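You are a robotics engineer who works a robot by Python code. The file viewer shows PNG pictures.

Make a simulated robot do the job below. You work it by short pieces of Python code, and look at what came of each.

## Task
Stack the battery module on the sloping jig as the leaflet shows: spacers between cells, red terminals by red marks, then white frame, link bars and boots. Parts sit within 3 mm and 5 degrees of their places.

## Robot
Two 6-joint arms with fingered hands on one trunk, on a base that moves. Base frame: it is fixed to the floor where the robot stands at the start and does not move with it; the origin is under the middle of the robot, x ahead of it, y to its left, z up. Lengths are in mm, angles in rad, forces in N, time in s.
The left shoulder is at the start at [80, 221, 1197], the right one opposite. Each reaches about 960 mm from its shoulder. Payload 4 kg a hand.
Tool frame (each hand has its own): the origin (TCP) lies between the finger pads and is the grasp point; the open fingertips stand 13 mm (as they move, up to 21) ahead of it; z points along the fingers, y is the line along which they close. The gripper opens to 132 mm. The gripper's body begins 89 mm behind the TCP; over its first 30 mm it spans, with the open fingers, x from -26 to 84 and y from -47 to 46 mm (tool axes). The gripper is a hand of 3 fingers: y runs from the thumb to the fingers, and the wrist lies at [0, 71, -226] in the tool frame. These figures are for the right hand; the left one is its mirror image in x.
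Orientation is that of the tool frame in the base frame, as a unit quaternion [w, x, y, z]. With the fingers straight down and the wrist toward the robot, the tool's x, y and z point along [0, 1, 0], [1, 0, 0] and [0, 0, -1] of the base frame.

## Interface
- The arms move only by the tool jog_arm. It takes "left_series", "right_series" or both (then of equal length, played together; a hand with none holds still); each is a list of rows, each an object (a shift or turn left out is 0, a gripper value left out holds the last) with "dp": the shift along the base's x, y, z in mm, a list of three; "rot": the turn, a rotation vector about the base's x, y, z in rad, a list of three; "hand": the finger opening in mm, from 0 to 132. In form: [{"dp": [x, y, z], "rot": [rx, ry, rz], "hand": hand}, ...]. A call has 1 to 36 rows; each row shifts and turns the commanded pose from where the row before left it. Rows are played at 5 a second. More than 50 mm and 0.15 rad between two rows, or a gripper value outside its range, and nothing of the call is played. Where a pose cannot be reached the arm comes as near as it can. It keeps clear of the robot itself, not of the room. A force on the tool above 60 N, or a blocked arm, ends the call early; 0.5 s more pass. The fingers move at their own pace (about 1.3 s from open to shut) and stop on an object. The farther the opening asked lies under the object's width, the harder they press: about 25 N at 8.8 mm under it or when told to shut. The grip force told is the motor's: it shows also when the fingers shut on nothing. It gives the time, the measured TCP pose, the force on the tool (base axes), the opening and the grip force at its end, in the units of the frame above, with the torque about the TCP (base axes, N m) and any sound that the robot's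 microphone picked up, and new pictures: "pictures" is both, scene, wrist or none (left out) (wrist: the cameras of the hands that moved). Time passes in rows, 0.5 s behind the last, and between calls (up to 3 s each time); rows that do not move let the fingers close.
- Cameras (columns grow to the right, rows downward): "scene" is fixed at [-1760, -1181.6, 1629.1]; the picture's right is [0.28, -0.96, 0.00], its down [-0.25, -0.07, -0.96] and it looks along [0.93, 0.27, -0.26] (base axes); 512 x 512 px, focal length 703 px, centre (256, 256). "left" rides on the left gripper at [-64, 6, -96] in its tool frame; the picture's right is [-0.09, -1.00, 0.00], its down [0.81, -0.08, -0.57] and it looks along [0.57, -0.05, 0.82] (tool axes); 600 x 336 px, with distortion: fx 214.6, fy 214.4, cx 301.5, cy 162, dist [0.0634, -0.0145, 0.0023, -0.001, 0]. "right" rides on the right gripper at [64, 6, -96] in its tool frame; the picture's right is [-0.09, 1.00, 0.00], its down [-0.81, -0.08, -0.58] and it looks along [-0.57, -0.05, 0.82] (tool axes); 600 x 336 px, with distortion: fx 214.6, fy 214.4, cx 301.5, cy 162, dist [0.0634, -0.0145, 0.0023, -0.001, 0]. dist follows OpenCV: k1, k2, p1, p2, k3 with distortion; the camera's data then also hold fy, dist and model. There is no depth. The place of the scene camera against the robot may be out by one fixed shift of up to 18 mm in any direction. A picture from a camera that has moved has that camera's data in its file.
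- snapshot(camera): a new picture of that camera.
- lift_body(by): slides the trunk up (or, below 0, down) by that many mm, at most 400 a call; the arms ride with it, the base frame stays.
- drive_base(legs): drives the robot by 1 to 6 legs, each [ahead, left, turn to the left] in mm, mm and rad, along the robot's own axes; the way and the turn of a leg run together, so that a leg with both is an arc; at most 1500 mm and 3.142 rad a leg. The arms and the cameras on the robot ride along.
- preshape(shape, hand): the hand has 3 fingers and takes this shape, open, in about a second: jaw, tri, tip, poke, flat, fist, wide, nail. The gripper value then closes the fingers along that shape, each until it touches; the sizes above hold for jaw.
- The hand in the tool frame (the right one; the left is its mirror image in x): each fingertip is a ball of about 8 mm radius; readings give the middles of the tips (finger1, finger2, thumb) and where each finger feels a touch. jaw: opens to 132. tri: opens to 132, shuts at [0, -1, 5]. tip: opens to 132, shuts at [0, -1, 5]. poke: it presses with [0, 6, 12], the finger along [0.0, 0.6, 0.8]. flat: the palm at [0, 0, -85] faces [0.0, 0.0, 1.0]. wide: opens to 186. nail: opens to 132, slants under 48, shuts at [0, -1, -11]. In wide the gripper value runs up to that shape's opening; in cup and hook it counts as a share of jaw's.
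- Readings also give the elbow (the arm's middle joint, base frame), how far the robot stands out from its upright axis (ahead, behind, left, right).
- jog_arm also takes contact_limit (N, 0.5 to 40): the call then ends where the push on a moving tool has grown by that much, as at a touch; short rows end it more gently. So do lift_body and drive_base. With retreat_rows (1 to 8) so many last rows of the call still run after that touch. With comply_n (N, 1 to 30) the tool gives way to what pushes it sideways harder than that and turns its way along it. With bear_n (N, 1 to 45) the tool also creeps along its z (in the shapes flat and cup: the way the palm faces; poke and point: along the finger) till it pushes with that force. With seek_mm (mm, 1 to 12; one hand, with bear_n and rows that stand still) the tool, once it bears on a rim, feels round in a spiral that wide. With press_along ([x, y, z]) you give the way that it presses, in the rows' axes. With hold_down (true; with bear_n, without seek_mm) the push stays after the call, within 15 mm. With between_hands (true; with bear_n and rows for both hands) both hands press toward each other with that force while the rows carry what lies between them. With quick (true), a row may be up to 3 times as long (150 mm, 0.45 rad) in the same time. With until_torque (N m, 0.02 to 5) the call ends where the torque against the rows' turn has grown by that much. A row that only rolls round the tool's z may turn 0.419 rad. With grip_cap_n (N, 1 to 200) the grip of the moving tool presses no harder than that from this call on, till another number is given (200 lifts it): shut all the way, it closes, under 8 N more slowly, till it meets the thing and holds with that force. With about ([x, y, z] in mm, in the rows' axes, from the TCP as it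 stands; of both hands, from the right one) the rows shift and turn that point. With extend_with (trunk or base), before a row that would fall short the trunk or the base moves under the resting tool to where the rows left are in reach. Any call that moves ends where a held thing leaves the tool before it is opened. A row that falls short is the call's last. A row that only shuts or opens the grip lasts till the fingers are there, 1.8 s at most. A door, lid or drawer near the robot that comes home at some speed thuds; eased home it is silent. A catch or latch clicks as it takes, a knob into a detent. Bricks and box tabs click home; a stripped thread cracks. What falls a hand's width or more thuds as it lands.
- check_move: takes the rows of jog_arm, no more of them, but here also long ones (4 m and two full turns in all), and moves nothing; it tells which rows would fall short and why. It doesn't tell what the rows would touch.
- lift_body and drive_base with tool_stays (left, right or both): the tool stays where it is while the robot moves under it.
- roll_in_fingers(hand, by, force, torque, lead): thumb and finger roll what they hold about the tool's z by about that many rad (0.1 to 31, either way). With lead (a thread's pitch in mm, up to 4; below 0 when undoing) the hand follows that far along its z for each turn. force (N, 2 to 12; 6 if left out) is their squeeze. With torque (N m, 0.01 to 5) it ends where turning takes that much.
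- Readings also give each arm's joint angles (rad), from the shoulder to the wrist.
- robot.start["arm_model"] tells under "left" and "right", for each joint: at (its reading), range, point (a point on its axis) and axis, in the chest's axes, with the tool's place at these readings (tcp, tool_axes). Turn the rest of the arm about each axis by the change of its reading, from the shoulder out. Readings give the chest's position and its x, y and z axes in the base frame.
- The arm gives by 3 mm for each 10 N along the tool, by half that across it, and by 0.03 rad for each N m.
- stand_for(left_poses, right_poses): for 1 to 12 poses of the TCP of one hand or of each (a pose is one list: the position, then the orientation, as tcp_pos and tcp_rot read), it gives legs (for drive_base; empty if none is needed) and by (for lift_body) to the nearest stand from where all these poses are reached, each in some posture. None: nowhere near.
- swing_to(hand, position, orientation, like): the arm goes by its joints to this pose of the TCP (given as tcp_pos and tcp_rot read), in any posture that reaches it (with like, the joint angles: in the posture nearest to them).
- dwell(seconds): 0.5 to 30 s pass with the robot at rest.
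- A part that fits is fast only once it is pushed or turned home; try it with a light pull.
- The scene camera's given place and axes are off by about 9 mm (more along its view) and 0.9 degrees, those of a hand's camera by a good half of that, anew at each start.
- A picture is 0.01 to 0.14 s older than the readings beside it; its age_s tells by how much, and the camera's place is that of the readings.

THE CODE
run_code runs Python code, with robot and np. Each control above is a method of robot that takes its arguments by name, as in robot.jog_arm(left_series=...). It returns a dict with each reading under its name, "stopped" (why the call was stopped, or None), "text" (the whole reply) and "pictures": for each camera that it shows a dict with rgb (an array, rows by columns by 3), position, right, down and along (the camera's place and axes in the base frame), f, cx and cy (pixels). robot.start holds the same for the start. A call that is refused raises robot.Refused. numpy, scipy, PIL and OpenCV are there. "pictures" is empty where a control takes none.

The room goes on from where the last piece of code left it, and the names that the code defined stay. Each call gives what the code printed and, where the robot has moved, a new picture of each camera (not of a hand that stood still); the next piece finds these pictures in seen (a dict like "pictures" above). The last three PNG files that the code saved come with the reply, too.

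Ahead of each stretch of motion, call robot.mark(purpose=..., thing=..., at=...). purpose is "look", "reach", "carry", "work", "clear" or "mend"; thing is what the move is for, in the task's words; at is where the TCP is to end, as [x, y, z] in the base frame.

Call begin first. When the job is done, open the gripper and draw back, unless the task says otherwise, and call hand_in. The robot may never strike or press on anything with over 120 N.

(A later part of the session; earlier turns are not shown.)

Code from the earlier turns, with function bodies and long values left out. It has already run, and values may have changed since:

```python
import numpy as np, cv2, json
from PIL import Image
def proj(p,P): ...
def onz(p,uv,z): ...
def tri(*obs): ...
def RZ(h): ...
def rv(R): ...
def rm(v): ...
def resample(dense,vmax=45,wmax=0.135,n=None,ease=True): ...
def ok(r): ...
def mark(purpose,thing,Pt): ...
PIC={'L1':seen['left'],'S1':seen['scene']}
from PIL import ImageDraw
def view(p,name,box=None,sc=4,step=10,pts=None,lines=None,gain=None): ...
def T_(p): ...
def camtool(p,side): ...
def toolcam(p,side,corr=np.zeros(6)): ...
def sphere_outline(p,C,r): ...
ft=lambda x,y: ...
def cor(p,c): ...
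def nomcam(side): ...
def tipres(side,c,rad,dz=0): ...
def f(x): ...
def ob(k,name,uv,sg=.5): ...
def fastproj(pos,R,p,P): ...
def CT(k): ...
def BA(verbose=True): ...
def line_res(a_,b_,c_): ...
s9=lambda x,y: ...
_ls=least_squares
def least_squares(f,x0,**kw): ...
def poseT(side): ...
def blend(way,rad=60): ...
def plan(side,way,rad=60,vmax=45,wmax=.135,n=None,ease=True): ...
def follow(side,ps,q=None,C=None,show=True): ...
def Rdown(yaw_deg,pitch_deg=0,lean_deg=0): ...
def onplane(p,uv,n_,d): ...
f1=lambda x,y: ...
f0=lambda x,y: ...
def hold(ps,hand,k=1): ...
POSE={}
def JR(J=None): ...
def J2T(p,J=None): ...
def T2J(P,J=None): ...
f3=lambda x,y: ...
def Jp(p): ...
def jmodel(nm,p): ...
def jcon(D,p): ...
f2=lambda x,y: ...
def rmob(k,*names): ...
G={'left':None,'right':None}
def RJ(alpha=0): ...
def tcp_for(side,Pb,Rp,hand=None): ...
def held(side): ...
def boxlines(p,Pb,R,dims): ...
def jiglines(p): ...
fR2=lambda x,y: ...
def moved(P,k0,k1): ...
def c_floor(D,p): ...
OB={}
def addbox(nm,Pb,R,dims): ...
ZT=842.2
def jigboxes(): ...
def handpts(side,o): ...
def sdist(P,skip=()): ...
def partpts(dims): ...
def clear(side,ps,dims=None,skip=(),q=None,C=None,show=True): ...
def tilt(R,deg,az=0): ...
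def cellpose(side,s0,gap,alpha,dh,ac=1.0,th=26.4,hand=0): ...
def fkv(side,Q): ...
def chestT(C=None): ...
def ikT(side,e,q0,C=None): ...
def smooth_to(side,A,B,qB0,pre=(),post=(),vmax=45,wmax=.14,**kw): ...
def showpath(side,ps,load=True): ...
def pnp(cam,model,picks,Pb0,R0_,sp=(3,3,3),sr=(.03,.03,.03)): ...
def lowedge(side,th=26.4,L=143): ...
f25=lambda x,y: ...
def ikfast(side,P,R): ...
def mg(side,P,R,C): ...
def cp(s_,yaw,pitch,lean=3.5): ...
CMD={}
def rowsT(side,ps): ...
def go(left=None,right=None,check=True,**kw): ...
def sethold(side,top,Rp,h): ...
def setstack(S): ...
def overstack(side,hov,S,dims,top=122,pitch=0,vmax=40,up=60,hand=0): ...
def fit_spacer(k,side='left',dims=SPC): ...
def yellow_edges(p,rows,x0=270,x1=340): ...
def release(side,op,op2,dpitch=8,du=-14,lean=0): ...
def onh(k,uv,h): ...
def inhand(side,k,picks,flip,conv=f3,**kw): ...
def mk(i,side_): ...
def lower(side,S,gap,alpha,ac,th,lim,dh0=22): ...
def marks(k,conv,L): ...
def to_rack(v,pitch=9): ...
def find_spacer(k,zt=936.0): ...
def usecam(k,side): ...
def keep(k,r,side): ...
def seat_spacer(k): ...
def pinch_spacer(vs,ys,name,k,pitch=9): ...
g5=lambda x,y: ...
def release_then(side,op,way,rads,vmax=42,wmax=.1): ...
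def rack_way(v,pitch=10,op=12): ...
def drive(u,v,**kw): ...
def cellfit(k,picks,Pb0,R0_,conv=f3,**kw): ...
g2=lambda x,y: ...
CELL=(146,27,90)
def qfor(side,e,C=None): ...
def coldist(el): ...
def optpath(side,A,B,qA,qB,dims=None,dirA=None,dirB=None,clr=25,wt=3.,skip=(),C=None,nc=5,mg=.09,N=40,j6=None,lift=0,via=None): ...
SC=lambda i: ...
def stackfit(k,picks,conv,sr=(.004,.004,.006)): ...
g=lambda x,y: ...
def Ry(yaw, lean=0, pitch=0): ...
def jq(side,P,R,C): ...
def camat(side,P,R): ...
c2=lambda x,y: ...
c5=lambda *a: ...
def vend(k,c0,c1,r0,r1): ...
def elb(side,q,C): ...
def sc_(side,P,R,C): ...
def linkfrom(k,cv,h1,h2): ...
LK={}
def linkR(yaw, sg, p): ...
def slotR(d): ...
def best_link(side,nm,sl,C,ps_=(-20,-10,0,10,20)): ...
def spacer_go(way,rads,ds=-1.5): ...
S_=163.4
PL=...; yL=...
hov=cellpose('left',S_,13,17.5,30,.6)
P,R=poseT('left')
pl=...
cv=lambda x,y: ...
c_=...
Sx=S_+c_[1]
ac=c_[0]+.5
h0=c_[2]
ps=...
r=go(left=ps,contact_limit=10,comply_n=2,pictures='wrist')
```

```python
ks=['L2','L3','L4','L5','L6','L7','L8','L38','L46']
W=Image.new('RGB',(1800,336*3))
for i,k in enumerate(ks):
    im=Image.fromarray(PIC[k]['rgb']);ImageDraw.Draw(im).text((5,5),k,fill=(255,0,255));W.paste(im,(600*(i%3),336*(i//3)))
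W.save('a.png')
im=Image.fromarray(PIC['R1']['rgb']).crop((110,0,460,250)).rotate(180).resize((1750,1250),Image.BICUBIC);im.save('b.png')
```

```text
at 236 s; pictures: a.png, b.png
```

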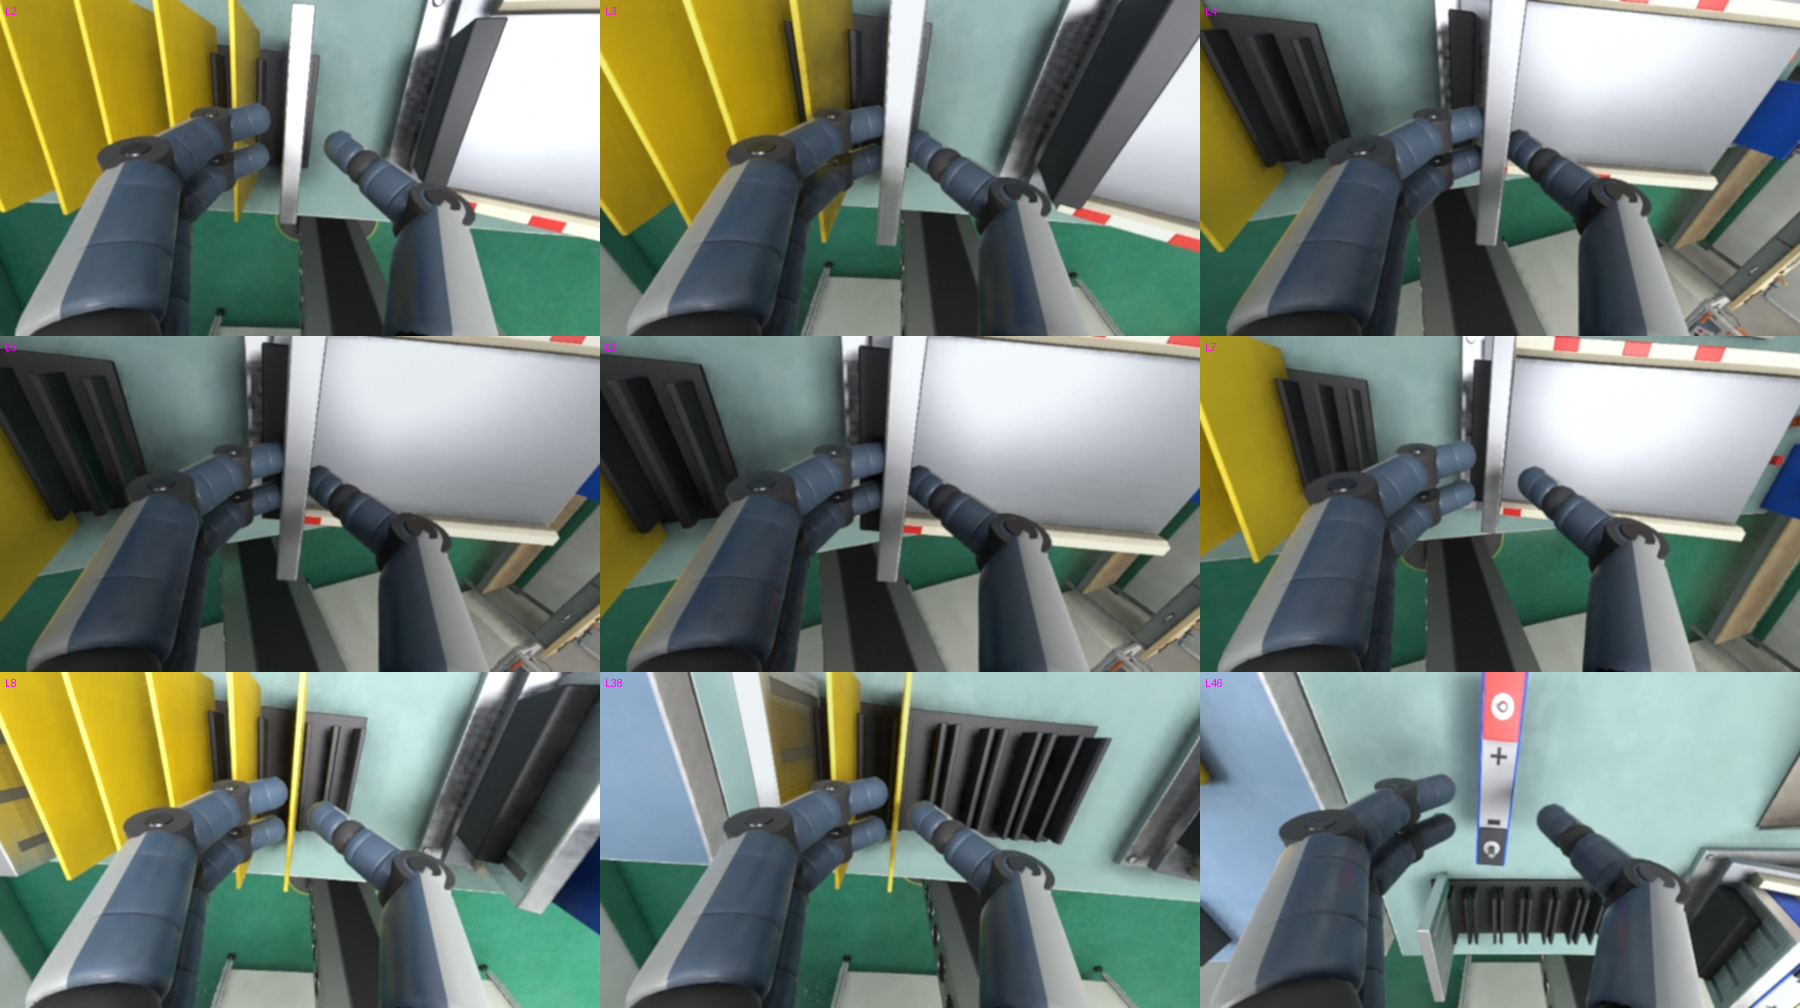

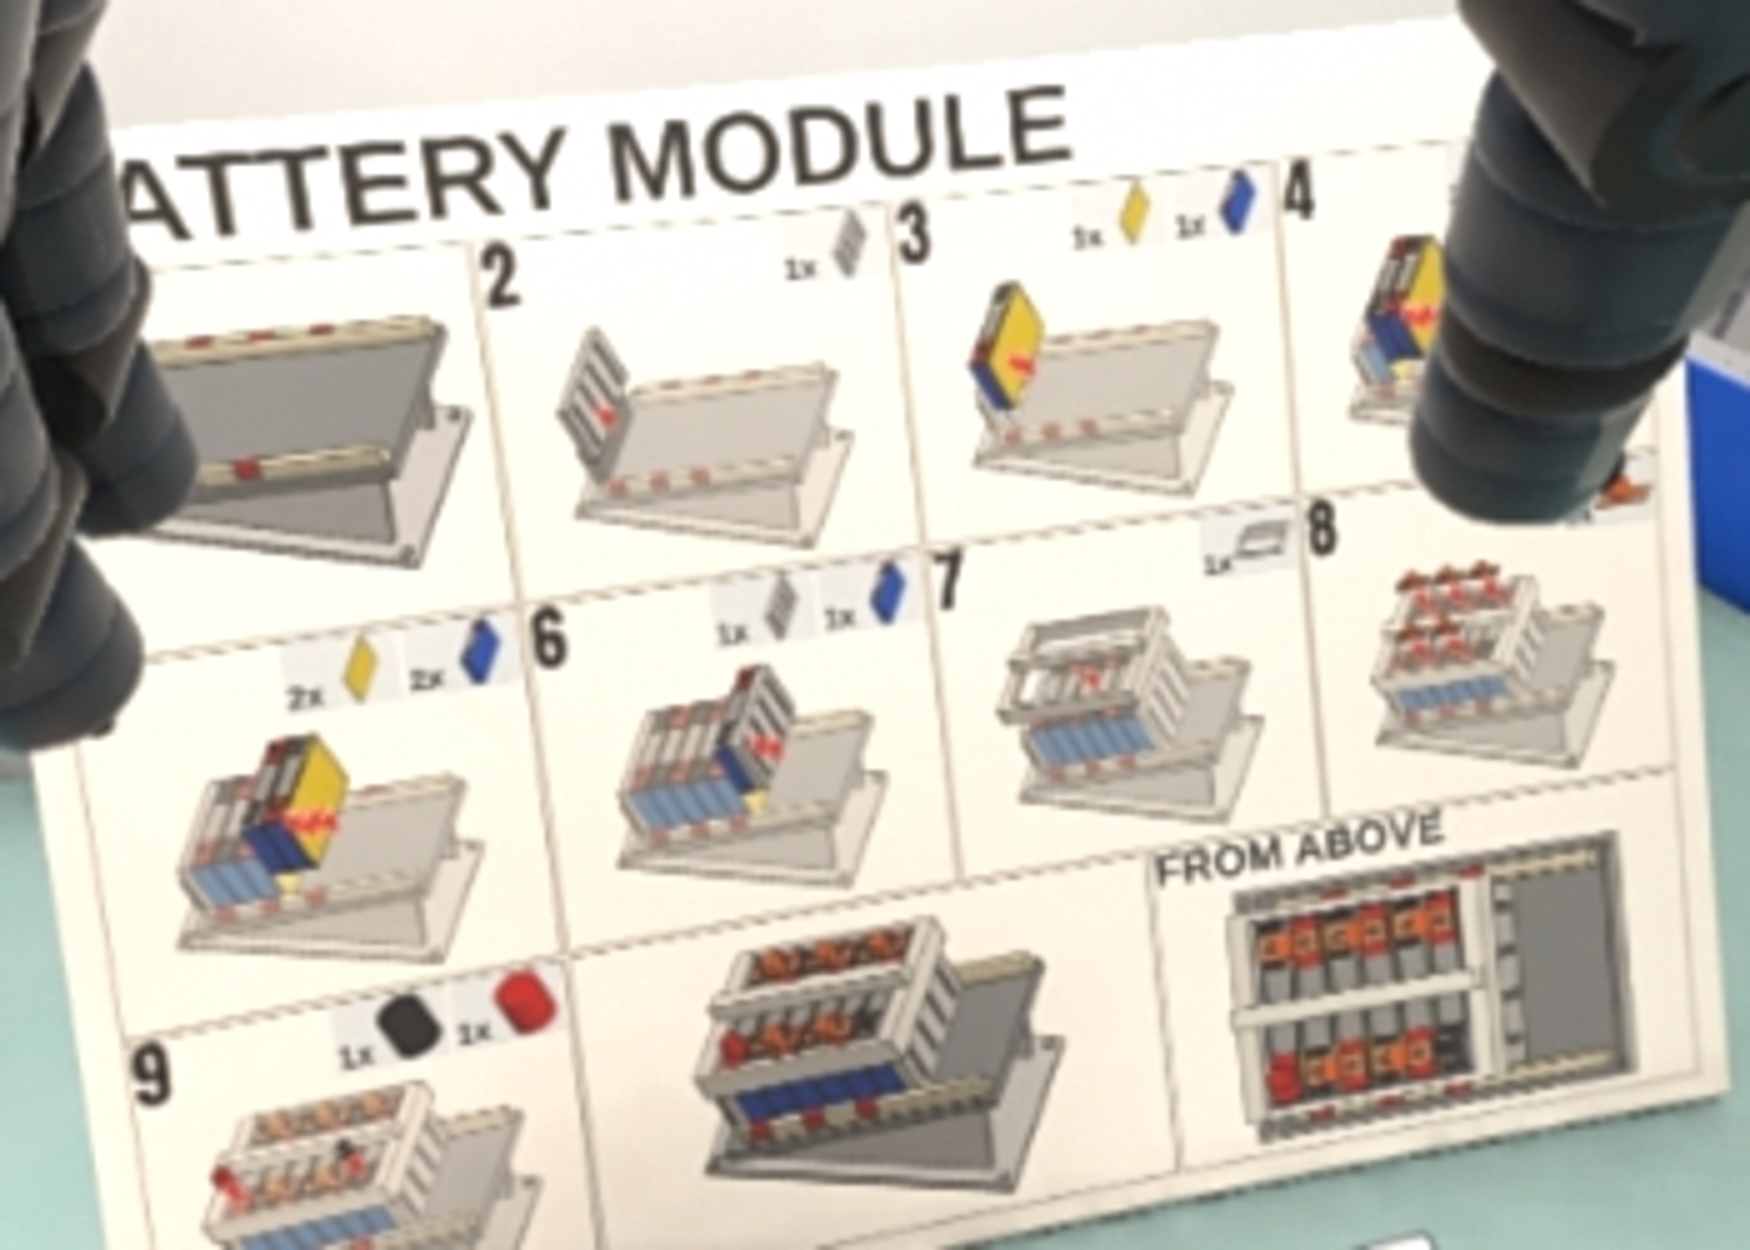

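```python
S_=190.3
P,R=poseT('left')
pl=release_then('left',33,[([560,130,1050],Rdown(.3,14,2),28),([556.5,400,985],Rdown(.3,15),24),([556.5,423,962],Rdown(.3,13),24)],[25,70,30])
pl=[(e[0]+[-.8,0,0],e[1],e[2]) if i<6 else e for i,e in enumerate(pl)]
setstack(S_);showpath('left',pl,False);_=clear('left',pl)
mark('reach','end plate',pl[-1][0])
r=go(left=pl,pictures='wrist');keep('L50',r,'left');view(PIC['L50'],'a.png',(220,0,380,260),4.5,10)
```

```text
579,-119,1024 t5; 579,-119,1024 t5; 579,-117,1035 t5; 579,-114,1045 t5; 579,-110,1055 t5; 576,-104,1073 t7; 572,-72,1087 t10; 569,-33,1079 t11; 567,5,1072 t11; 565,43,1065 t12; 562,82,1058 t13; 561,120,1050 t14; 559,159,1042 t14; 559,197,1033 t14; 558,235,1024 t14; 558,273,1015 t15; 557,312,1006 t15; 557,350,996 t15; 556,388,986 t15; 556,413,971 t14; 556,423,962 t13
left rows 21 worst margin (np.float64(0.1), 20) maxerr 0.0 q end [ 0.74 -0.2   0.    1.8   0.68 -1.9   0.88] elbow [ 252.  262. 1209.] min elbow z 1208
h-13:stack m0.64 | h-13:stack m0.64 | h-8:studs m0.63 | h-4:studs m0.62 | h6:studs m0.62 | h25:studs m0.60 | h41:studs m0.63 | h42:studs m0.56 | h49:studs m0.50 | h56:studs m0.45 | h63:studs m0.41 | h71:studs m0.39 | h91:studs m0.39 | h115:stack m0.40 | h141:stack m0.42 | h132:plate2 m0.35 | h97:plate2 m0.27 | h63:plate2 m0.19 | h36:plate2 m0.13 | h20:plate2 m0.11 | h14:plate2 m0.10
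left T [558.1 423.2 961.4] z [0.231, -0.005, -0.973] y [-0.002, 1.0, -0.006] F [ 0.  -0.7  0.6] open 25.4 grip 0.1 q [ 0.74 -0.2   0.    1.8   0.68 -1.9   0.87] touch None
t 242.4 base [200.1, -68.7, -0.653] chest [200.9, -70.2, 1583.4] stopped None
  >> left joints allow a turn about the tool's z of: [0.175, -1.571]
  >> stops so far: 1
  err left [ 1.6  0.2 -0.6] [-0.34 -0.33 -0.21]
at 242 s; pictures: scene, left, a.png
```

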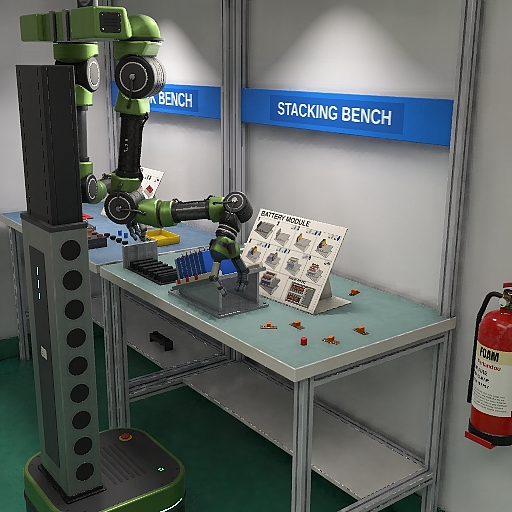

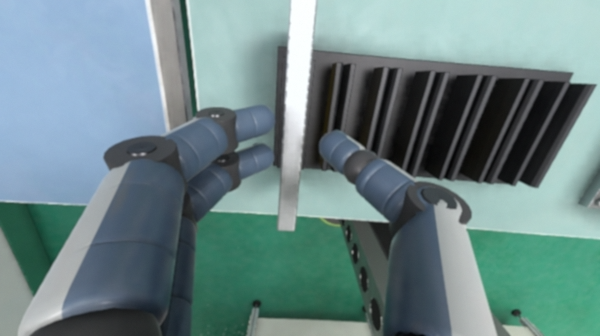

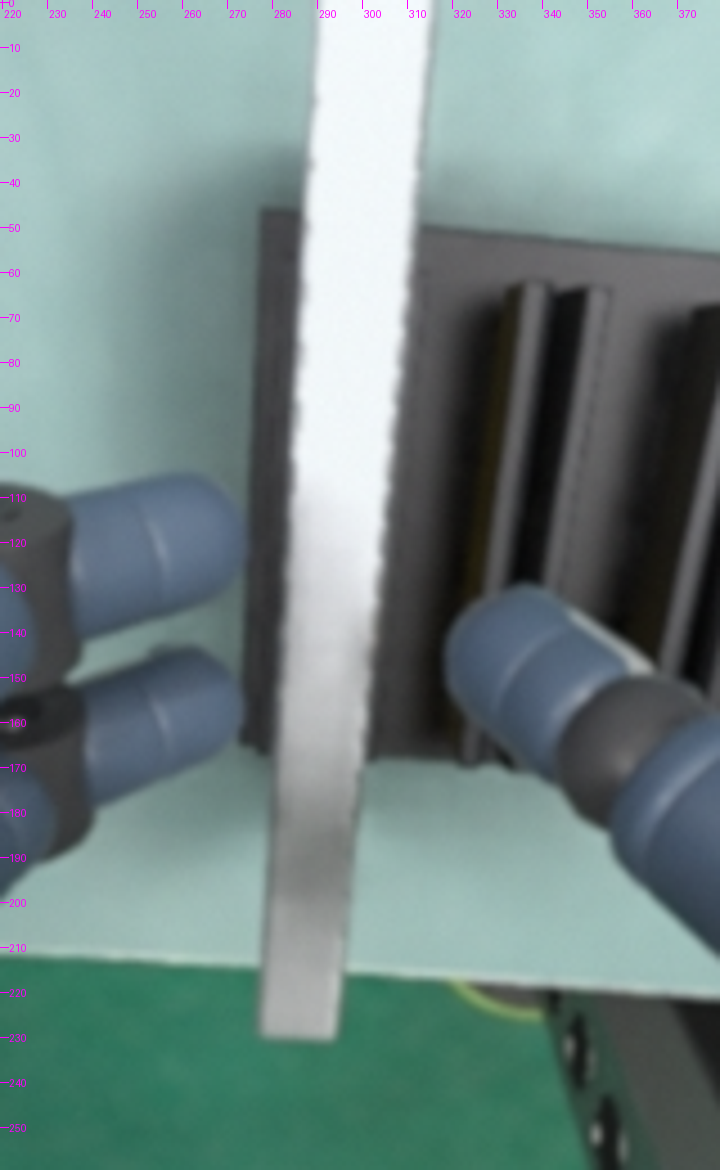

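```python
cv=lambda x,y:(x/4.5+219.5,y/4.5-.5);cam=CT('L50')
E=[onz(cam,cv(*p),936.0) for p in((316,10),(436,10),(260,1038),(337,1040))];print(np.round(E,1))
far=(E[0]+E[1])/2;near=(E[2]+E[3])/2;yp=np.degrees(np.arctan2(*(far-near)[1::-1]));vp=np.interp(556.5,[near[0],far[0]],[near[1],far[1]]);print(yp,vp,near[0]+73)
CMD.pop('left',None)
Rs=Rdown(yp,12);pl=plan('left',[([556.5,vp-.5,946],Rs,24),([556.5,vp-.5,930.5],Rs,24)],8,13,.08);pl=hold(hold(pl,24),0);_=clear('left',pl)
mark('reach','end plate',pl[-1][0])
r=go(left=pl,pictures='wrist');keep('L51',r,'left');view(PIC['L51'],'a.png',(220,0,380,290),4,10);print(POSE['L51'][0])
```

```text
[[626.  432.1 936. ]
 [627.4 418.5 936. ]
 [481.2 430.7 936. ]
 [481.8 417.6 936. ]]
0.45008806300892956 424.74773541039417 554.5007533363867
left rows 5 worst margin (np.float64(0.12), 0) maxerr 0.0 q end [ 0.73 -0.18  0.    1.69  0.65 -1.84  0.84] elbow [ 257.  267. 1208.] min elbow z 1208
h7:plate2 m0.12 | h6:plate2 m0.14 | h5:plate2 m0.17 | h5:plate2 m0.17 | h-7:plate2 m0.17
left T [557.4 425.6 930.1] z [0.202, 0.006, -0.979] y [-0.01, 1.0, 0.004] F [ 0.7  1.8 -0.7] open 12.1 grip 25.2 q [ 0.72 -0.18  0.    1.7   0.65 -1.84  0.85] touch [[-12.0, 7.1, 4.9], [11.4, 7.1, 5.7], [0.7, -7.0, 3.1]]
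t 245.4 base [200.1, -68.7, -0.653] chest [201.3, -70.0, 1583.4] stopped None
  >> left joints allow a turn about the tool's z of: [0.524, -1.745]
  >> stops so far: 1
  err left [ 0.9  1.4 -0.4] [0.25 0.35 0.14]
[556.27 425.98 929.06]
at 245 s; pictures: scene, left, a.png
```

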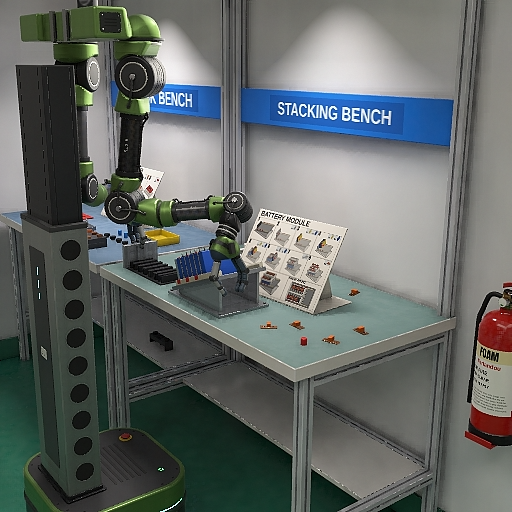

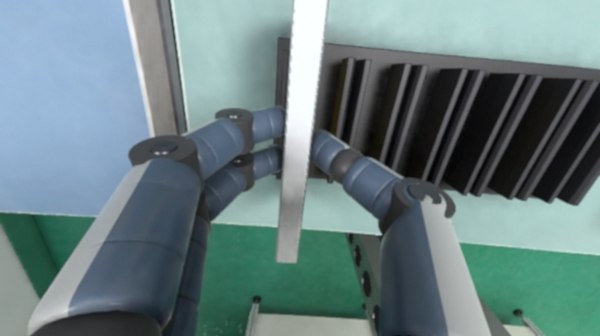

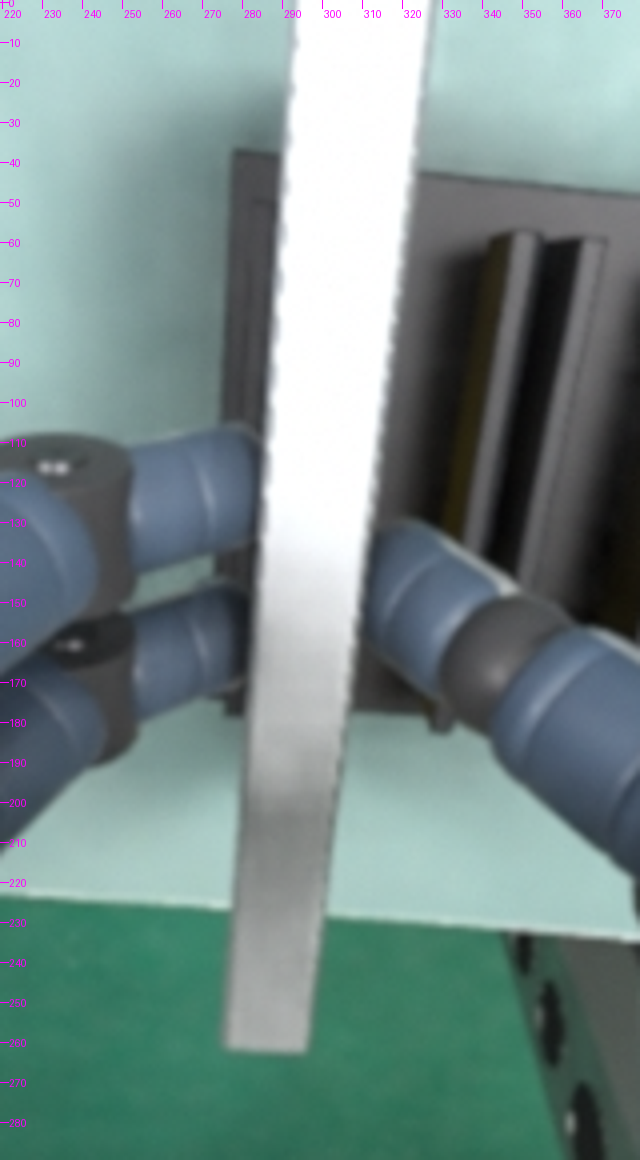

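```python
cv=lambda x,y:(x/4+219.5,y/4-.5);cam=CT('L51')
E=[onz(cam,cv(*p),936.0) for p in((294,10),(432,10),(223,1048),(308,1053))];print(np.round(E,1))
far=(E[0]+E[1])/2;near=(E[2]+E[3])/2;yp=np.arctan2(*(far-near)[1::-1]);c0=near+RZ(yp)@[73,0,0];print(np.degrees(yp),c0);c0[0]=(c0[0]+556.5)/2
PLT=(146,12.5,91);sethold('left',c0,RZ(yp),PLT[2]);print(G['left'][0]);OB.pop('plate2')
print('rib top',tri((CT('L50'),(336.5,62.3)),(CT('L51'),(349.5,57.3))))
hov=cellpose('left',S_,13,16.5,30,.5,12.5)
P,R=poseT('left');b,A=G['left'];Pb,Rp=held('left')
w=lambda Pb_,pt,ln=0:tcp_for('left',Pb_,rm([-np.radians(ln),0,0])@tilt(Rp,pt),0)
zt=lambda s:J2T([0,s,127])[2]
way=[(P+[0,0,40],R,0),w(Pb+[0,-3,66],3,-2),w([562,190,zt(10)-22],4),w([572,85,zt(10)+2],3),w([578,hov[0][1]+14,zt(S_+4)+4],2,2),hov]
pl=plan('left',way,[15,25,50,40,30],40,.12);showpath('left',pl);_=clear('left',pl,PLT)
```

```text
[[616.9 432.6 936. ]
 [618.3 419.5 936. ]
 [481.3 432.  936. ]
 [481.4 418.5 936. ]]
0.35267938765144285 [554.37 425.69 936.  ]
[17.91 -0.71 82.13]
rib top (array([606.85, 388.9 , 846.14]), [0.3, 0.3])
556,425,949 t0; 553,420,987 t3; 552,384,1004 t4; 553,346,1015 t4; 554,308,1026 t4; 555,269,1036 t4; 556,231,1047 t4; 557,192,1057 t4; 561,154,1067 t4; 565,115,1076 t3; 568,76,1086 t3; 570,38,1098 t3; 571,0,1110 t3; 572,-36,1122 t3; 574,-74,1135 t3; 576,-113,1140 t3; 578,-128,1104 t3; 580,-133,1075 t4; 580,-136,1061 t4
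left rows 19 worst margin (np.float64(0.08), 1) maxerr 0.0 q end [-0.93  0.13  0.    1.73  0.32 -1.13  2.41] elbow [ 331.  219. 1217.] min elbow z 1207
h92:table p23:table m0.12 | h130:table p59:table m0.08 | h147:table p74:table m0.12 | h158:table p85:table m0.19 | h168:table p95:table m0.27 | h179:table p106:table m0.36 | h153:stack p116:table m0.34 | h131:studs p113:stack m0.32 | h109:studs p76:stack m0.31 | h93:studs p45:stack m0.33 | h89:studs p24:studs m0.35 | h87:studs p21:studs m0.38 | h85:studs p19:studs m0.42 | h83:studs p17:studs m0.46 | h88:studs p16:studs m0.52 | h90:studs p27:stack m0.53 | h58:studs p18:stack m0.55 | h35:stack p15:stack m0.57 | h24:stack p11:rail1 m0.59
at 245 s; pictures: none, as the robot has not moved
```

```python
cam=CT('L37');f0_=onz(cam,(137/5-.5,282/5-.5),ZT+3);print(f0_,onplane(cam,(33/5-.5,275/5-.5),np.array([1.,0,0]),f0_[0]))
way=[w(Pb+[0,0,66],2,0),w([562,190,zt(10)-22],4),w([572,85,zt(10)+2],3),w([578,hov[0][1]+14,zt(S_+4)+4],2,2),hov]
pl0=plan('left',[w(Pb+[0,0,50],1.5,0)],10,20,.12,ease=False)
pl=pl0+resample(blend([pl0[-1]]+way,[12,50,40,30]),40,.12,ease=True)
showpath('left',pl);_=clear('left',pl,PLT)
mark('carry','end plate',pl[-1][0])
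r=go(left=pl,pictures='wrist');keep('L52',r,'left');view(PIC['L52'],'a.png',(60,0,400,336),3.5,20)
```

```text
[605.84 345.12 845.2 ] [605.84 352.74 861.27]
555,425,945 t0; 554,425,962 t1; 554,425,979 t1; 553,419,996 t2; 554,381,1007 t2; 554,343,1017 t3; 555,304,1027 t3; 555,266,1038 t3; 556,228,1048 t4; 558,190,1058 t4; 561,151,1067 t4; 565,113,1076 t3; 568,75,1086 t3; 570,37,1098 t3; 571,0,1110 t3; 572,-37,1123 t3; 574,-75,1135 t3; 576,-113,1139 t3; 578,-128,1104 t3; 580,-133,1075 t4; 580,-136,1061 t4
left rows 21 worst margin (np.float64(0.04), 3) maxerr 0.0 q end [-0.93  0.13  0.    1.73  0.32 -1.13  2.41] elbow [ 331.  219. 1217.] min elbow z 1207
h88:table p19:table m0.14 | h105:table p35:table m0.10 | h121:table p51:table m0.07 | h138:table p67:table m0.04 | h149:table p78:table m0.10 | h159:table p88:table m0.17 | h170:table p98:table m0.26 | h178:stack p108:table m0.35 | h152:stack p118:table m0.34 | h129:studs p110:stack m0.32 | h108:studs p74:stack m0.31 | h93:studs p44:stack m0.33 | h89:studs p23:studs m0.35 | h87:studs p21:studs m0.38 | h85:studs p19:studs m0.42 | h83:studs p17:studs m0.47 | h88:studs p16:studs m0.53 | h89:studs p27:stack m0.53 | h58:studs p18:stack m0.55 | h35:stack p15:stack m0.57 | h24:stack p11:rail1 m0.59
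left T [ 579.7 -137.2 1061.5] z [0.202, -0.065, -0.977] y [-0.011, 0.998, -0.068] F [-1.1  0.1 -2.8] open 11.7 grip 24.5 q [-0.93  0.13  0.    1.74  0.32 -1.14  2.42] touch [[-10.8, 5.7, 5.5], [12.5, 7.5, 4.4], [-0.1, -7.5, 2.7]]
t 251.0 base [200.1, -68.7, -0.653] chest [199.6, -70.0, 1583.0] stopped None
  >> left joints allow a turn about the tool's z of: [1.396, -0.349]
  >> stops so far: 1
  err left [-1.1 -0.7 -0.1] [-0.12  0.13  0.04]
at 251 s; pictures: scene, left, a.png
```

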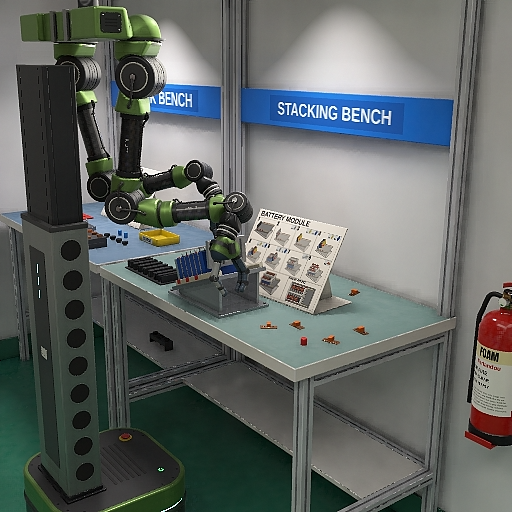

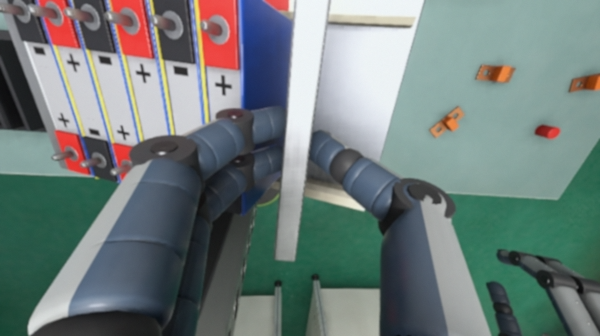

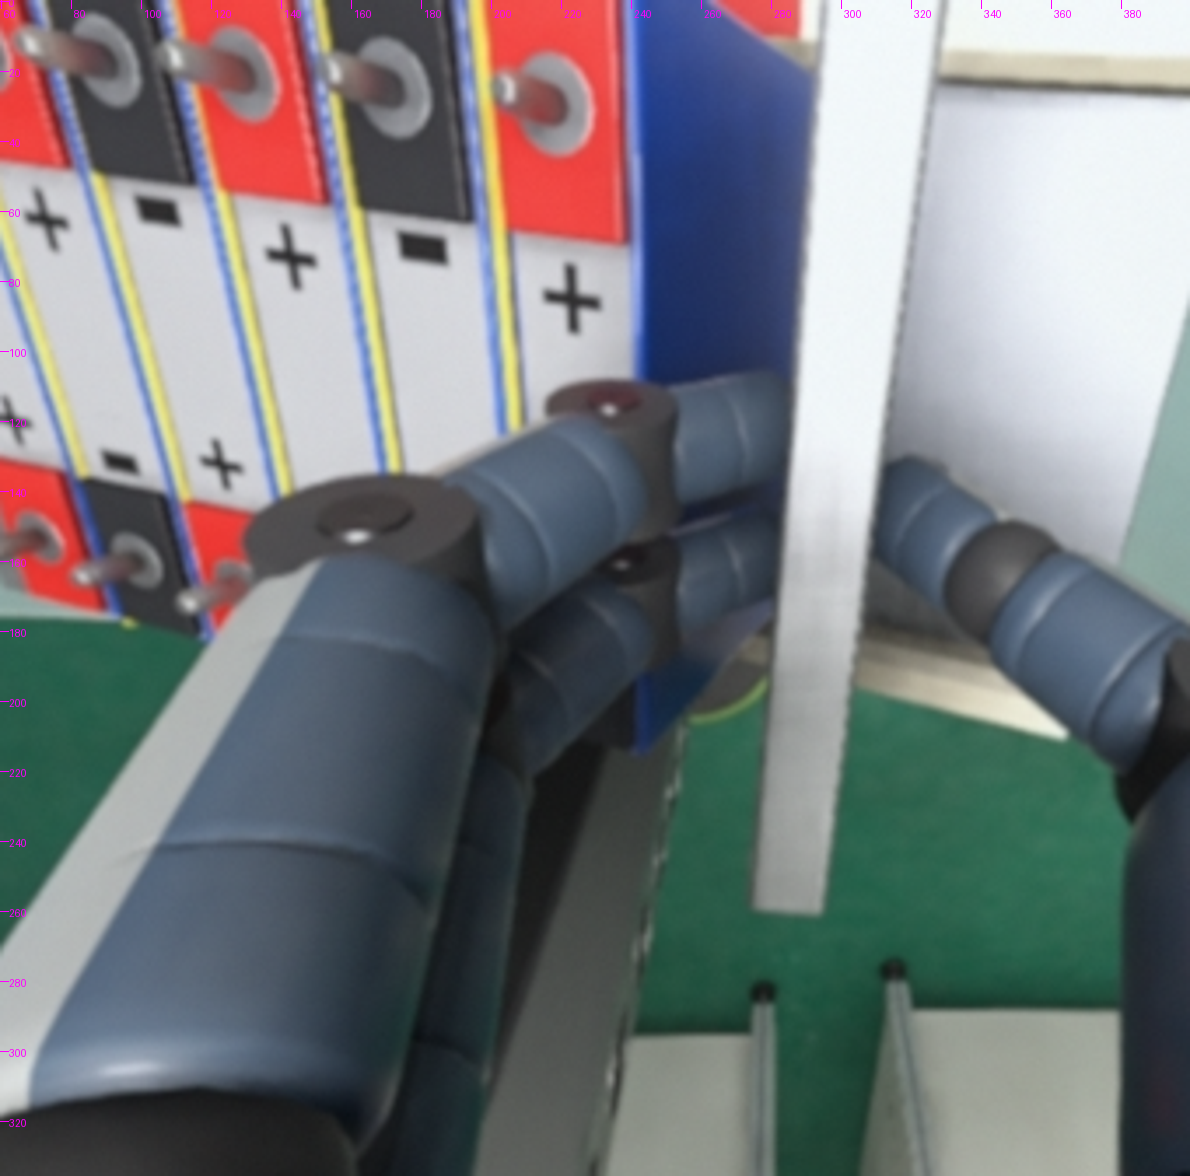

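```python
cv=lambda x,y:(x/3.5+59.5,y/3.5-.5)
c_=stackfit('L52',{'6pr':(553,104),'6plus':(572,298),'5pb':(392,87),'5minus':(423,248),'4pr':(240,73),'4plus':(291,257),'3minus':(158,211),'2minus':(120,462),'3plus':(221,464),'2pb':(135,560)},cv)
G['left']=(G['left'][0]+[0,-1.0,.8],G['left'][1]);lowedge('left',12.5,146)
CMD.pop('left',None);Sx=S_+c_[1];ac=c_[0]+.1;h0=c_[2]
assert abs(c_).max()<4
cp_=lambda g,h:cellpose('left',Sx,g,16.5,h+h0,ac,12.5)
ps=plan('left',[cp_(3.5,22),cp_(1.5,8),cp_(.8,-5.5)],6,4,.03,ease=False);_=clear('left',ps,PLT,skip=('slope','rail1','rail-1'))
mark('carry','end plate',ps[-1][0])
r=go(left=ps,contact_limit=8,comply_n=1.5,pictures='wrist');keep('L53',r,'left');lowedge('left',12.5,146)
view(PIC['L53'],'a.png',(60,0,400,336),3.5,20)
```

```text
pnp shift [-0.04  1.24 -0.01] rot deg [-0.05 -0.04  0.17] rms px 0.53
stack top offset (across, s, h) [ 0.79 -1.25  0.14]
foot corners (near-down, near-up, far-down, far-up) [[-73.7, 204.1, 32.1], [-73.7, 216.1, 28.6], [72.3, 203.8, 32.0], [72.3, 215.8, 28.5]] alpha 16.5
left rows 10 worst margin (np.float64(0.6), 0) maxerr 0.0 q end [-0.92  0.11  0.    1.64  0.34 -1.04  2.37] elbow [ 327.  223. 1215.] min elbow z 1215
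h20:stack p10:stack m0.60 | h16:stack p7:stack m0.60 | h12:stack p4:stack m0.61 | h9:stack p2:stack m0.62 | h7:stack p1:stack m0.62 | h4:stack p1:stack m0.62 | h2:stack p0:stack m0.62 | h1:stack p-0:stack m0.63 | h-2:stack p-0:stack m0.63 | h-2:stack p2:stack m0.63
left T [ 581. -136. 1030.] z [0.202, -0.06, -0.978] y [-0.014, 0.998, -0.064] F [-3.3  0.2  0.6] open 11.8 grip 24.9 q [-0.93  0.12  0.    1.66  0.33 -1.06  2.38] touch [[-12.1, 6.9, 5.0], [11.9, 6.6, 4.8], [0.2, -7.3, 2.6]]
t 253.7 base [200.1, -68.7, -0.653] chest [199.2, -69.9, 1582.9] stopped stopped in row 10 (left hand): the force on the tool changed by as much as was asked; the commanded pose now lies on the row's line, as far along as the tool got
  >> left joints allow a turn about the tool's z of: [1.571, -0.349]
  >> stops so far: 1
  >> stopped in row 10 (left hand): the force on the tool changed by as much as was asked; the commanded pose now lies on the row's line, as far along as the tool got
foot corners (near-down, near-up, far-down, far-up) [[-73.5, 192.2, 3.7], [-73.5, 204.1, 0.1], [72.5, 191.6, 3.2], [72.5, 203.6, -0.4]] alpha 16.6
at 254 s; pictures: scene, left, a.png
```

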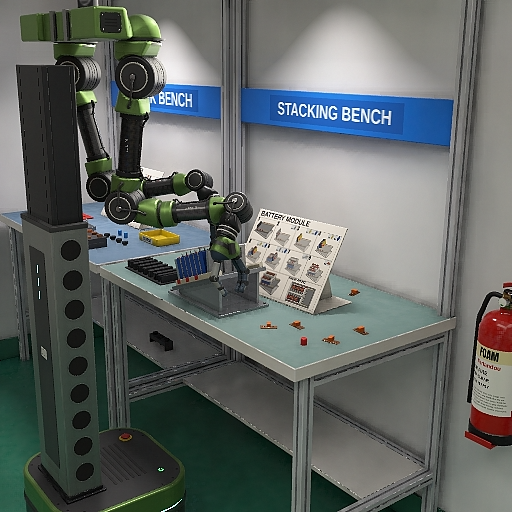

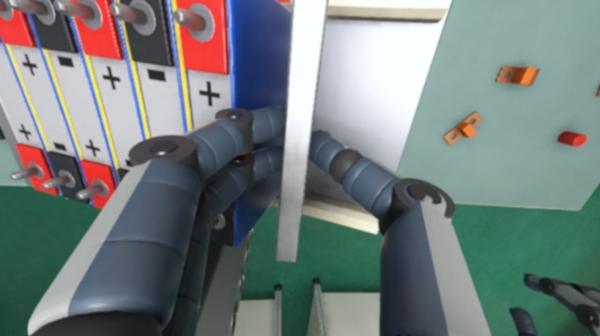

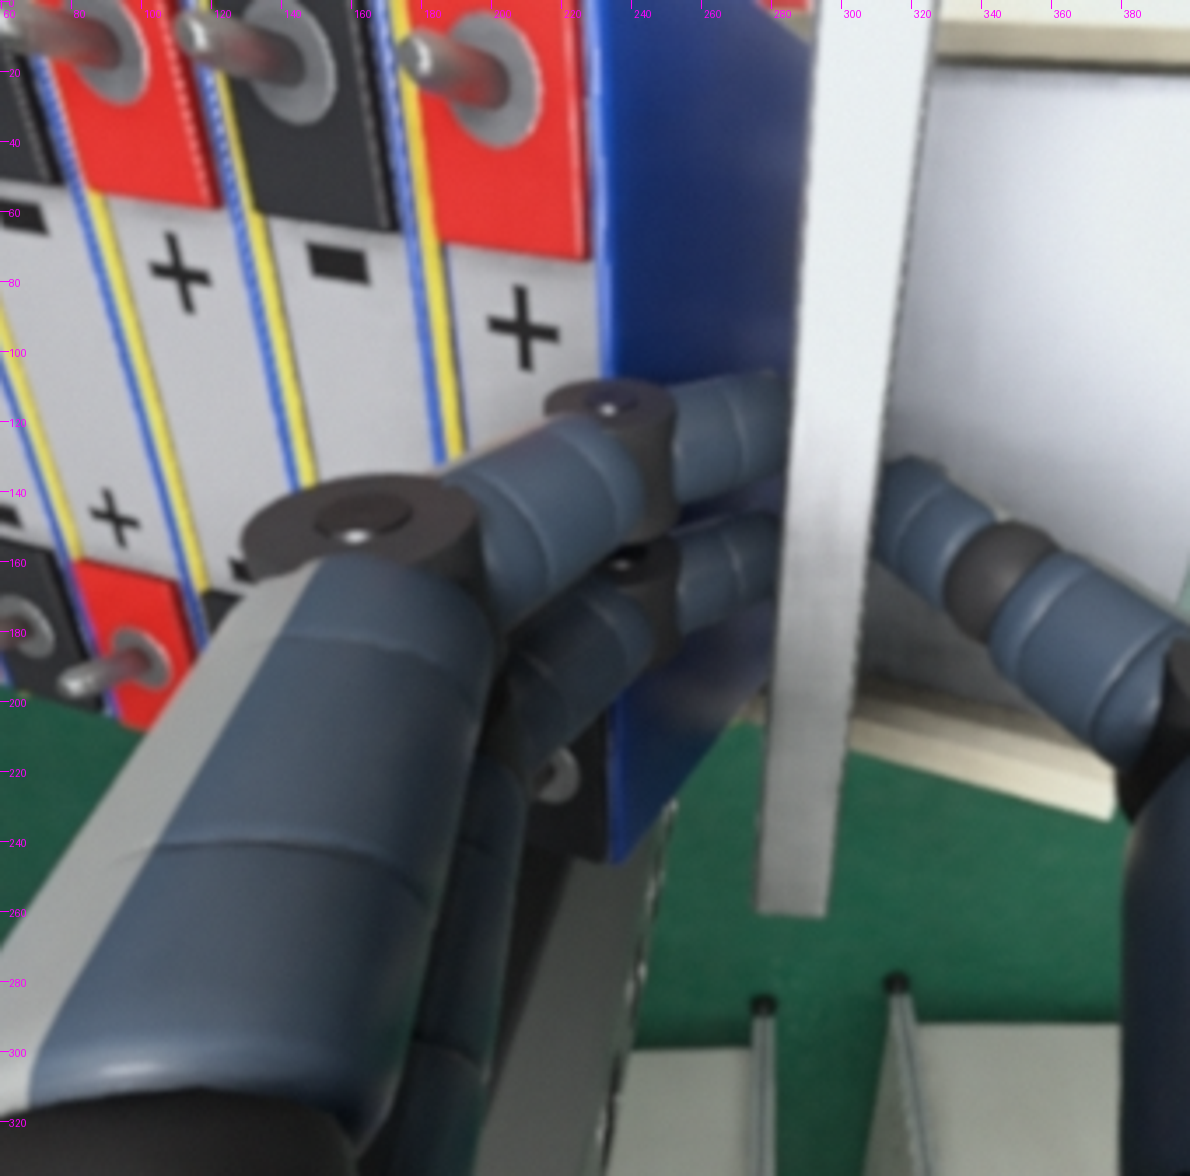

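```python
S_=203;CMD.pop('left',None)
P,R=poseT('left');M=JR();P1=P+M@[-.8,-1.5,.6];up=R@G['left'][1][:,2];op=20
pl=[(P1,R,0),(P1,R,op),(P1,R,op)]+resample(blend([(P1,R,op),(P1+up*7+M@[0,0,4],R,op),(P1+up*8+M@[0,0,22],R,op),(P1+M@[8,-40,88],Rdown(0,10,6),24)],[8,14]),22,.08)
setstack(S_);showpath('left',pl,False);_=clear('left',pl)
mark('clear','end plate',pl[-1][0])
r=go(left=pl,pictures='wrist');keep('L54',r,'left');view(PIC['L54'],'a.png',(90,0,420,240),4.5,20)
```

```text
579,-134,1030 t12; 579,-134,1030 t12; 579,-134,1030 t12; 579,-132,1039 t12; 579,-125,1055 t12; 580,-112,1067 t12; 582,-97,1077 t12; 584,-82,1087 t12; 586,-70,1094 t12; 586,-65,1098 t12
left rows 10 worst margin (np.float64(0.6), 9) maxerr 0.0 q end [-0.76  0.02  0.    1.96  0.46 -1.3   2.31] elbow [ 311.  255. 1209.] min elbow z 1209
h-6:stack m0.62 | h-11:stack m0.62 | h-11:stack m0.62 | h-8:stack m0.61 | h3:studs m0.61 | h13:studs m0.62 | h28:studs m0.64 | h37:studs m0.66 | h46:studs m0.62 | h50:studs m0.60
left T [ 588.1  -65.4 1096.6] z [0.176, -0.102, -0.979] y [0.002, 0.995, -0.103] F [-0.1  0.  -0.5] open 23.3 grip 0.1 q [-0.77  0.02  0.    1.97  0.46 -1.3   2.31] touch None
t 256.9 base [200.1, -68.7, -0.653] chest [199.7, -69.5, 1583.0] stopped None
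  >> left joints allow a turn about the tool's z of: [1.047, -0.524]
  >> stops so far: 1
  err left [ 1.3  0.2 -1.9] [ 0.09 -0.14 -0.09]
at 257 s; pictures: scene, left, a.png
```

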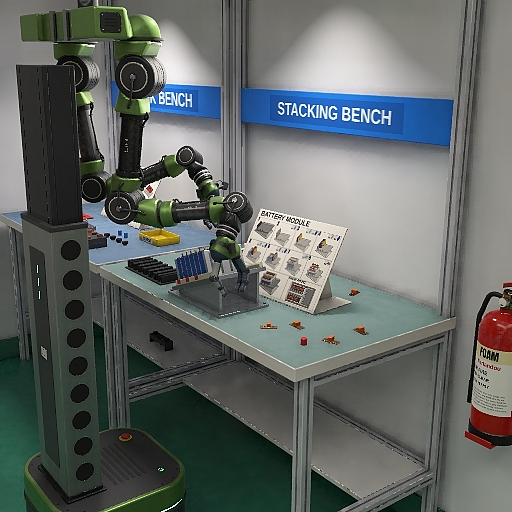

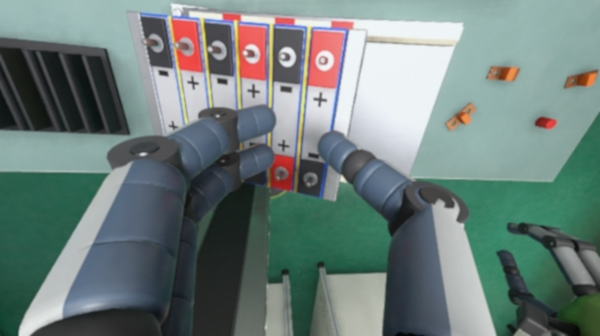

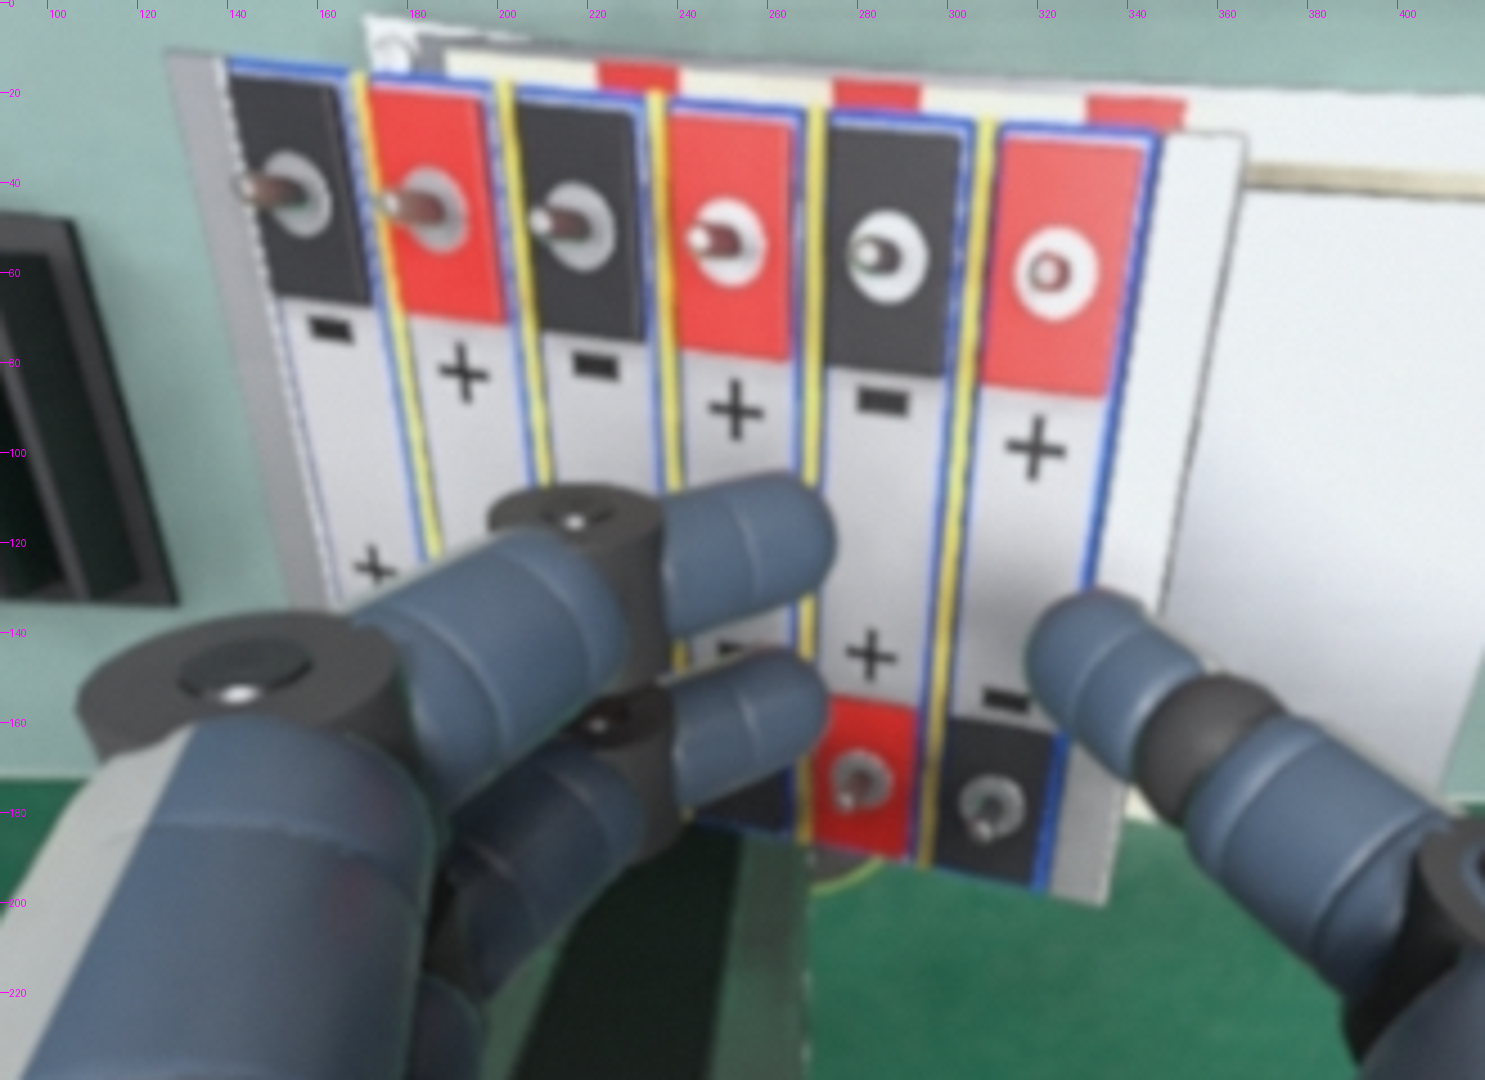

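```python
cv=lambda x,y:(x/4.5+89.5,y/4.5-.5)
pk={'1pb':(296,194),'2pr':(434,210),'3pb':(580,226),'4pr':(729,242),'5pb':(889,257),'6pr':(1056,273),'1minus':(331,329),'2plus':(464,373),'3minus':(596,366),'4plus':(736,410),'5minus':(883,401),'6plus':(1036,448),'1plus':(376,567),'5plus':(871,655),'6minus':(1006,699),'5pr':(860,781),'6pb':(993,806)}
c_=stackfit('L54',pk,cv,sr=(.01,.01,.01))
for n_,p in pk.items():
    if n_[1]=='p' and n_[2]!='l': print(n_,(onh('L54',cv(*p),91.7+c_[2])-c_).round(1),SC(int(n_[0])))
for nm,p in(('plate1 far outer',(164,49)),('plate1 far inner',(222,57)),('plate1 edge',(291,606)),('plate2 far outer',(1247,133)),('plate2 far inner',(1163,128)),('plate2 near outer',(1106,906)),('plate2 near inner',(1046,895))): print(nm,(onh('L54',cv(*p),90+c_[2])-c_).round(1))
```

```text
pnp shift [ 1.03  0.09 -1.2 ] rot deg [-0.41  0.06 -0.03] rms px 0.25
stack top offset (across, s, h) [ 1.23 -0.16  0.06]
1pb [52.4 27.  91.7] 26.3
2pr [52.4 56.8 91.7] 56.400000000000006
3pb [52.4 87.  91.7] 86.5
4pr [ 52.4 116.7  91.7] 116.60000000000001
5pb [ 52.6 147.   91.7] 146.70000000000002
6pr [ 52.5 177.   91.7] 176.8
5pr [-52.9 146.2  91.7] 146.70000000000002
6pb [-52.8 176.8  91.7] 176.8
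plate1 far outer [74.2  2.8 90. ]
plate1 far inner [73.8 15.2 90. ]
plate1 edge [-35.5   2.3  90. ]
plate2 far outer [ 74.  204.1  90. ]
plate2 far inner [ 74.1 191.1  90. ]
plate2 near outer [-73.3 204.5  90. ]
plate2 near inner [-73.8 190.9  90. ]
at 257 s; pictures: none, as the robot has not moved
```

```python
cv=lambda x,y:(x/6+439.5,y/6+29.5);cam=CT('R16');Pl,yw=LK['l5'];Rl=RZ(np.radians(yw))
def f(x):
    L,W,t,tl,tw,H=x[:6];o=Pl+Rl@[x[6],x[7],0];Rr=Rl@RZ(x[8])
    X=np.array([[-15,0,t],[15,0,t],[-L/2,-W/2,t],[-L/2,W/2,t],[L/2,W/2,t],[L/2,-W/2,t],[-tl/2,-tw/2,H],[-tl/2,tw/2,H],[tl/2,tw/2,H],[tl/2,-tw/2,H],[-tl/2,-tw/2,t],[-tl/2,tw/2,t],[tl/2,-tw/2,t]])
    U=np.array([cv(*p) for p in((238,209),(156,396),(196,134),(338,128),(187,452),(68,459),(190,292),(327,288),(297,365),(162,370),(143,280),(275,272),(117,346))])
    return np.r_[(proj(cam,o+X@Rr.T)-U).ravel(),(t-2.5)*2]
r_=_ls(f,[52,20,2.5,10,20,17,0,0,0]);print(r_.x.round(2),np.sqrt(np.mean(r_.fun**2)))
print('hole',np.linalg.norm(onz(cam,cv(204,222),ZT+2.5)-onz(cam,cv(270,196),ZT+2.5)),np.linalg.norm(onz(cam,cv(247,179),ZT+2.5)-onz(cam,cv(228,239),ZT+2.5)))
cv=lambda x,y:(x/6+89.5,y/6-.5);cam=CT('R20')
def ring(c,r,z,n=60): a=np.linspace(0,2*np.pi,n);return np.c_[c[0]+r*np.cos(a),c[1]+r*np.sin(a),np.full(n,z)]
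def fb_(x):
    top=proj(cam,ring(x[:2],x[2],ZT+x[3],200));bot=proj(cam,ring(x[:2],x[2],ZT,200))
    d=lambda Q,ps:[np.linalg.norm(Q-np.array(cv(*p)),axis=1).min() for p in ps]
    return np.r_[d(top,[(68,137),(95,106),(150,128),(187,195),(163,227),(105,203)]),d(bot,[(165,92),(215,115),(246,172),(232,200)])]
r_=_ls(fb_,[560,-555,12,18],diff_step=1e-4,x_scale=1);print('boot',r_.x.round(1),r_.fun.round(2))
```

```text
[51.48 20.1   2.5  11.04 19.95 14.71 -0.26 -0.85 -0.  ] 0.4243407740826675
hole 8.936787866958275 8.91045553134458
boot [ 563.9 -556.7    9.4   19.6] [0.26 0.26 0.37 0.37 0.27 0.17 0.2  0.14 0.14 0.11]
at 257 s; pictures: none, as the robot has not moved
```

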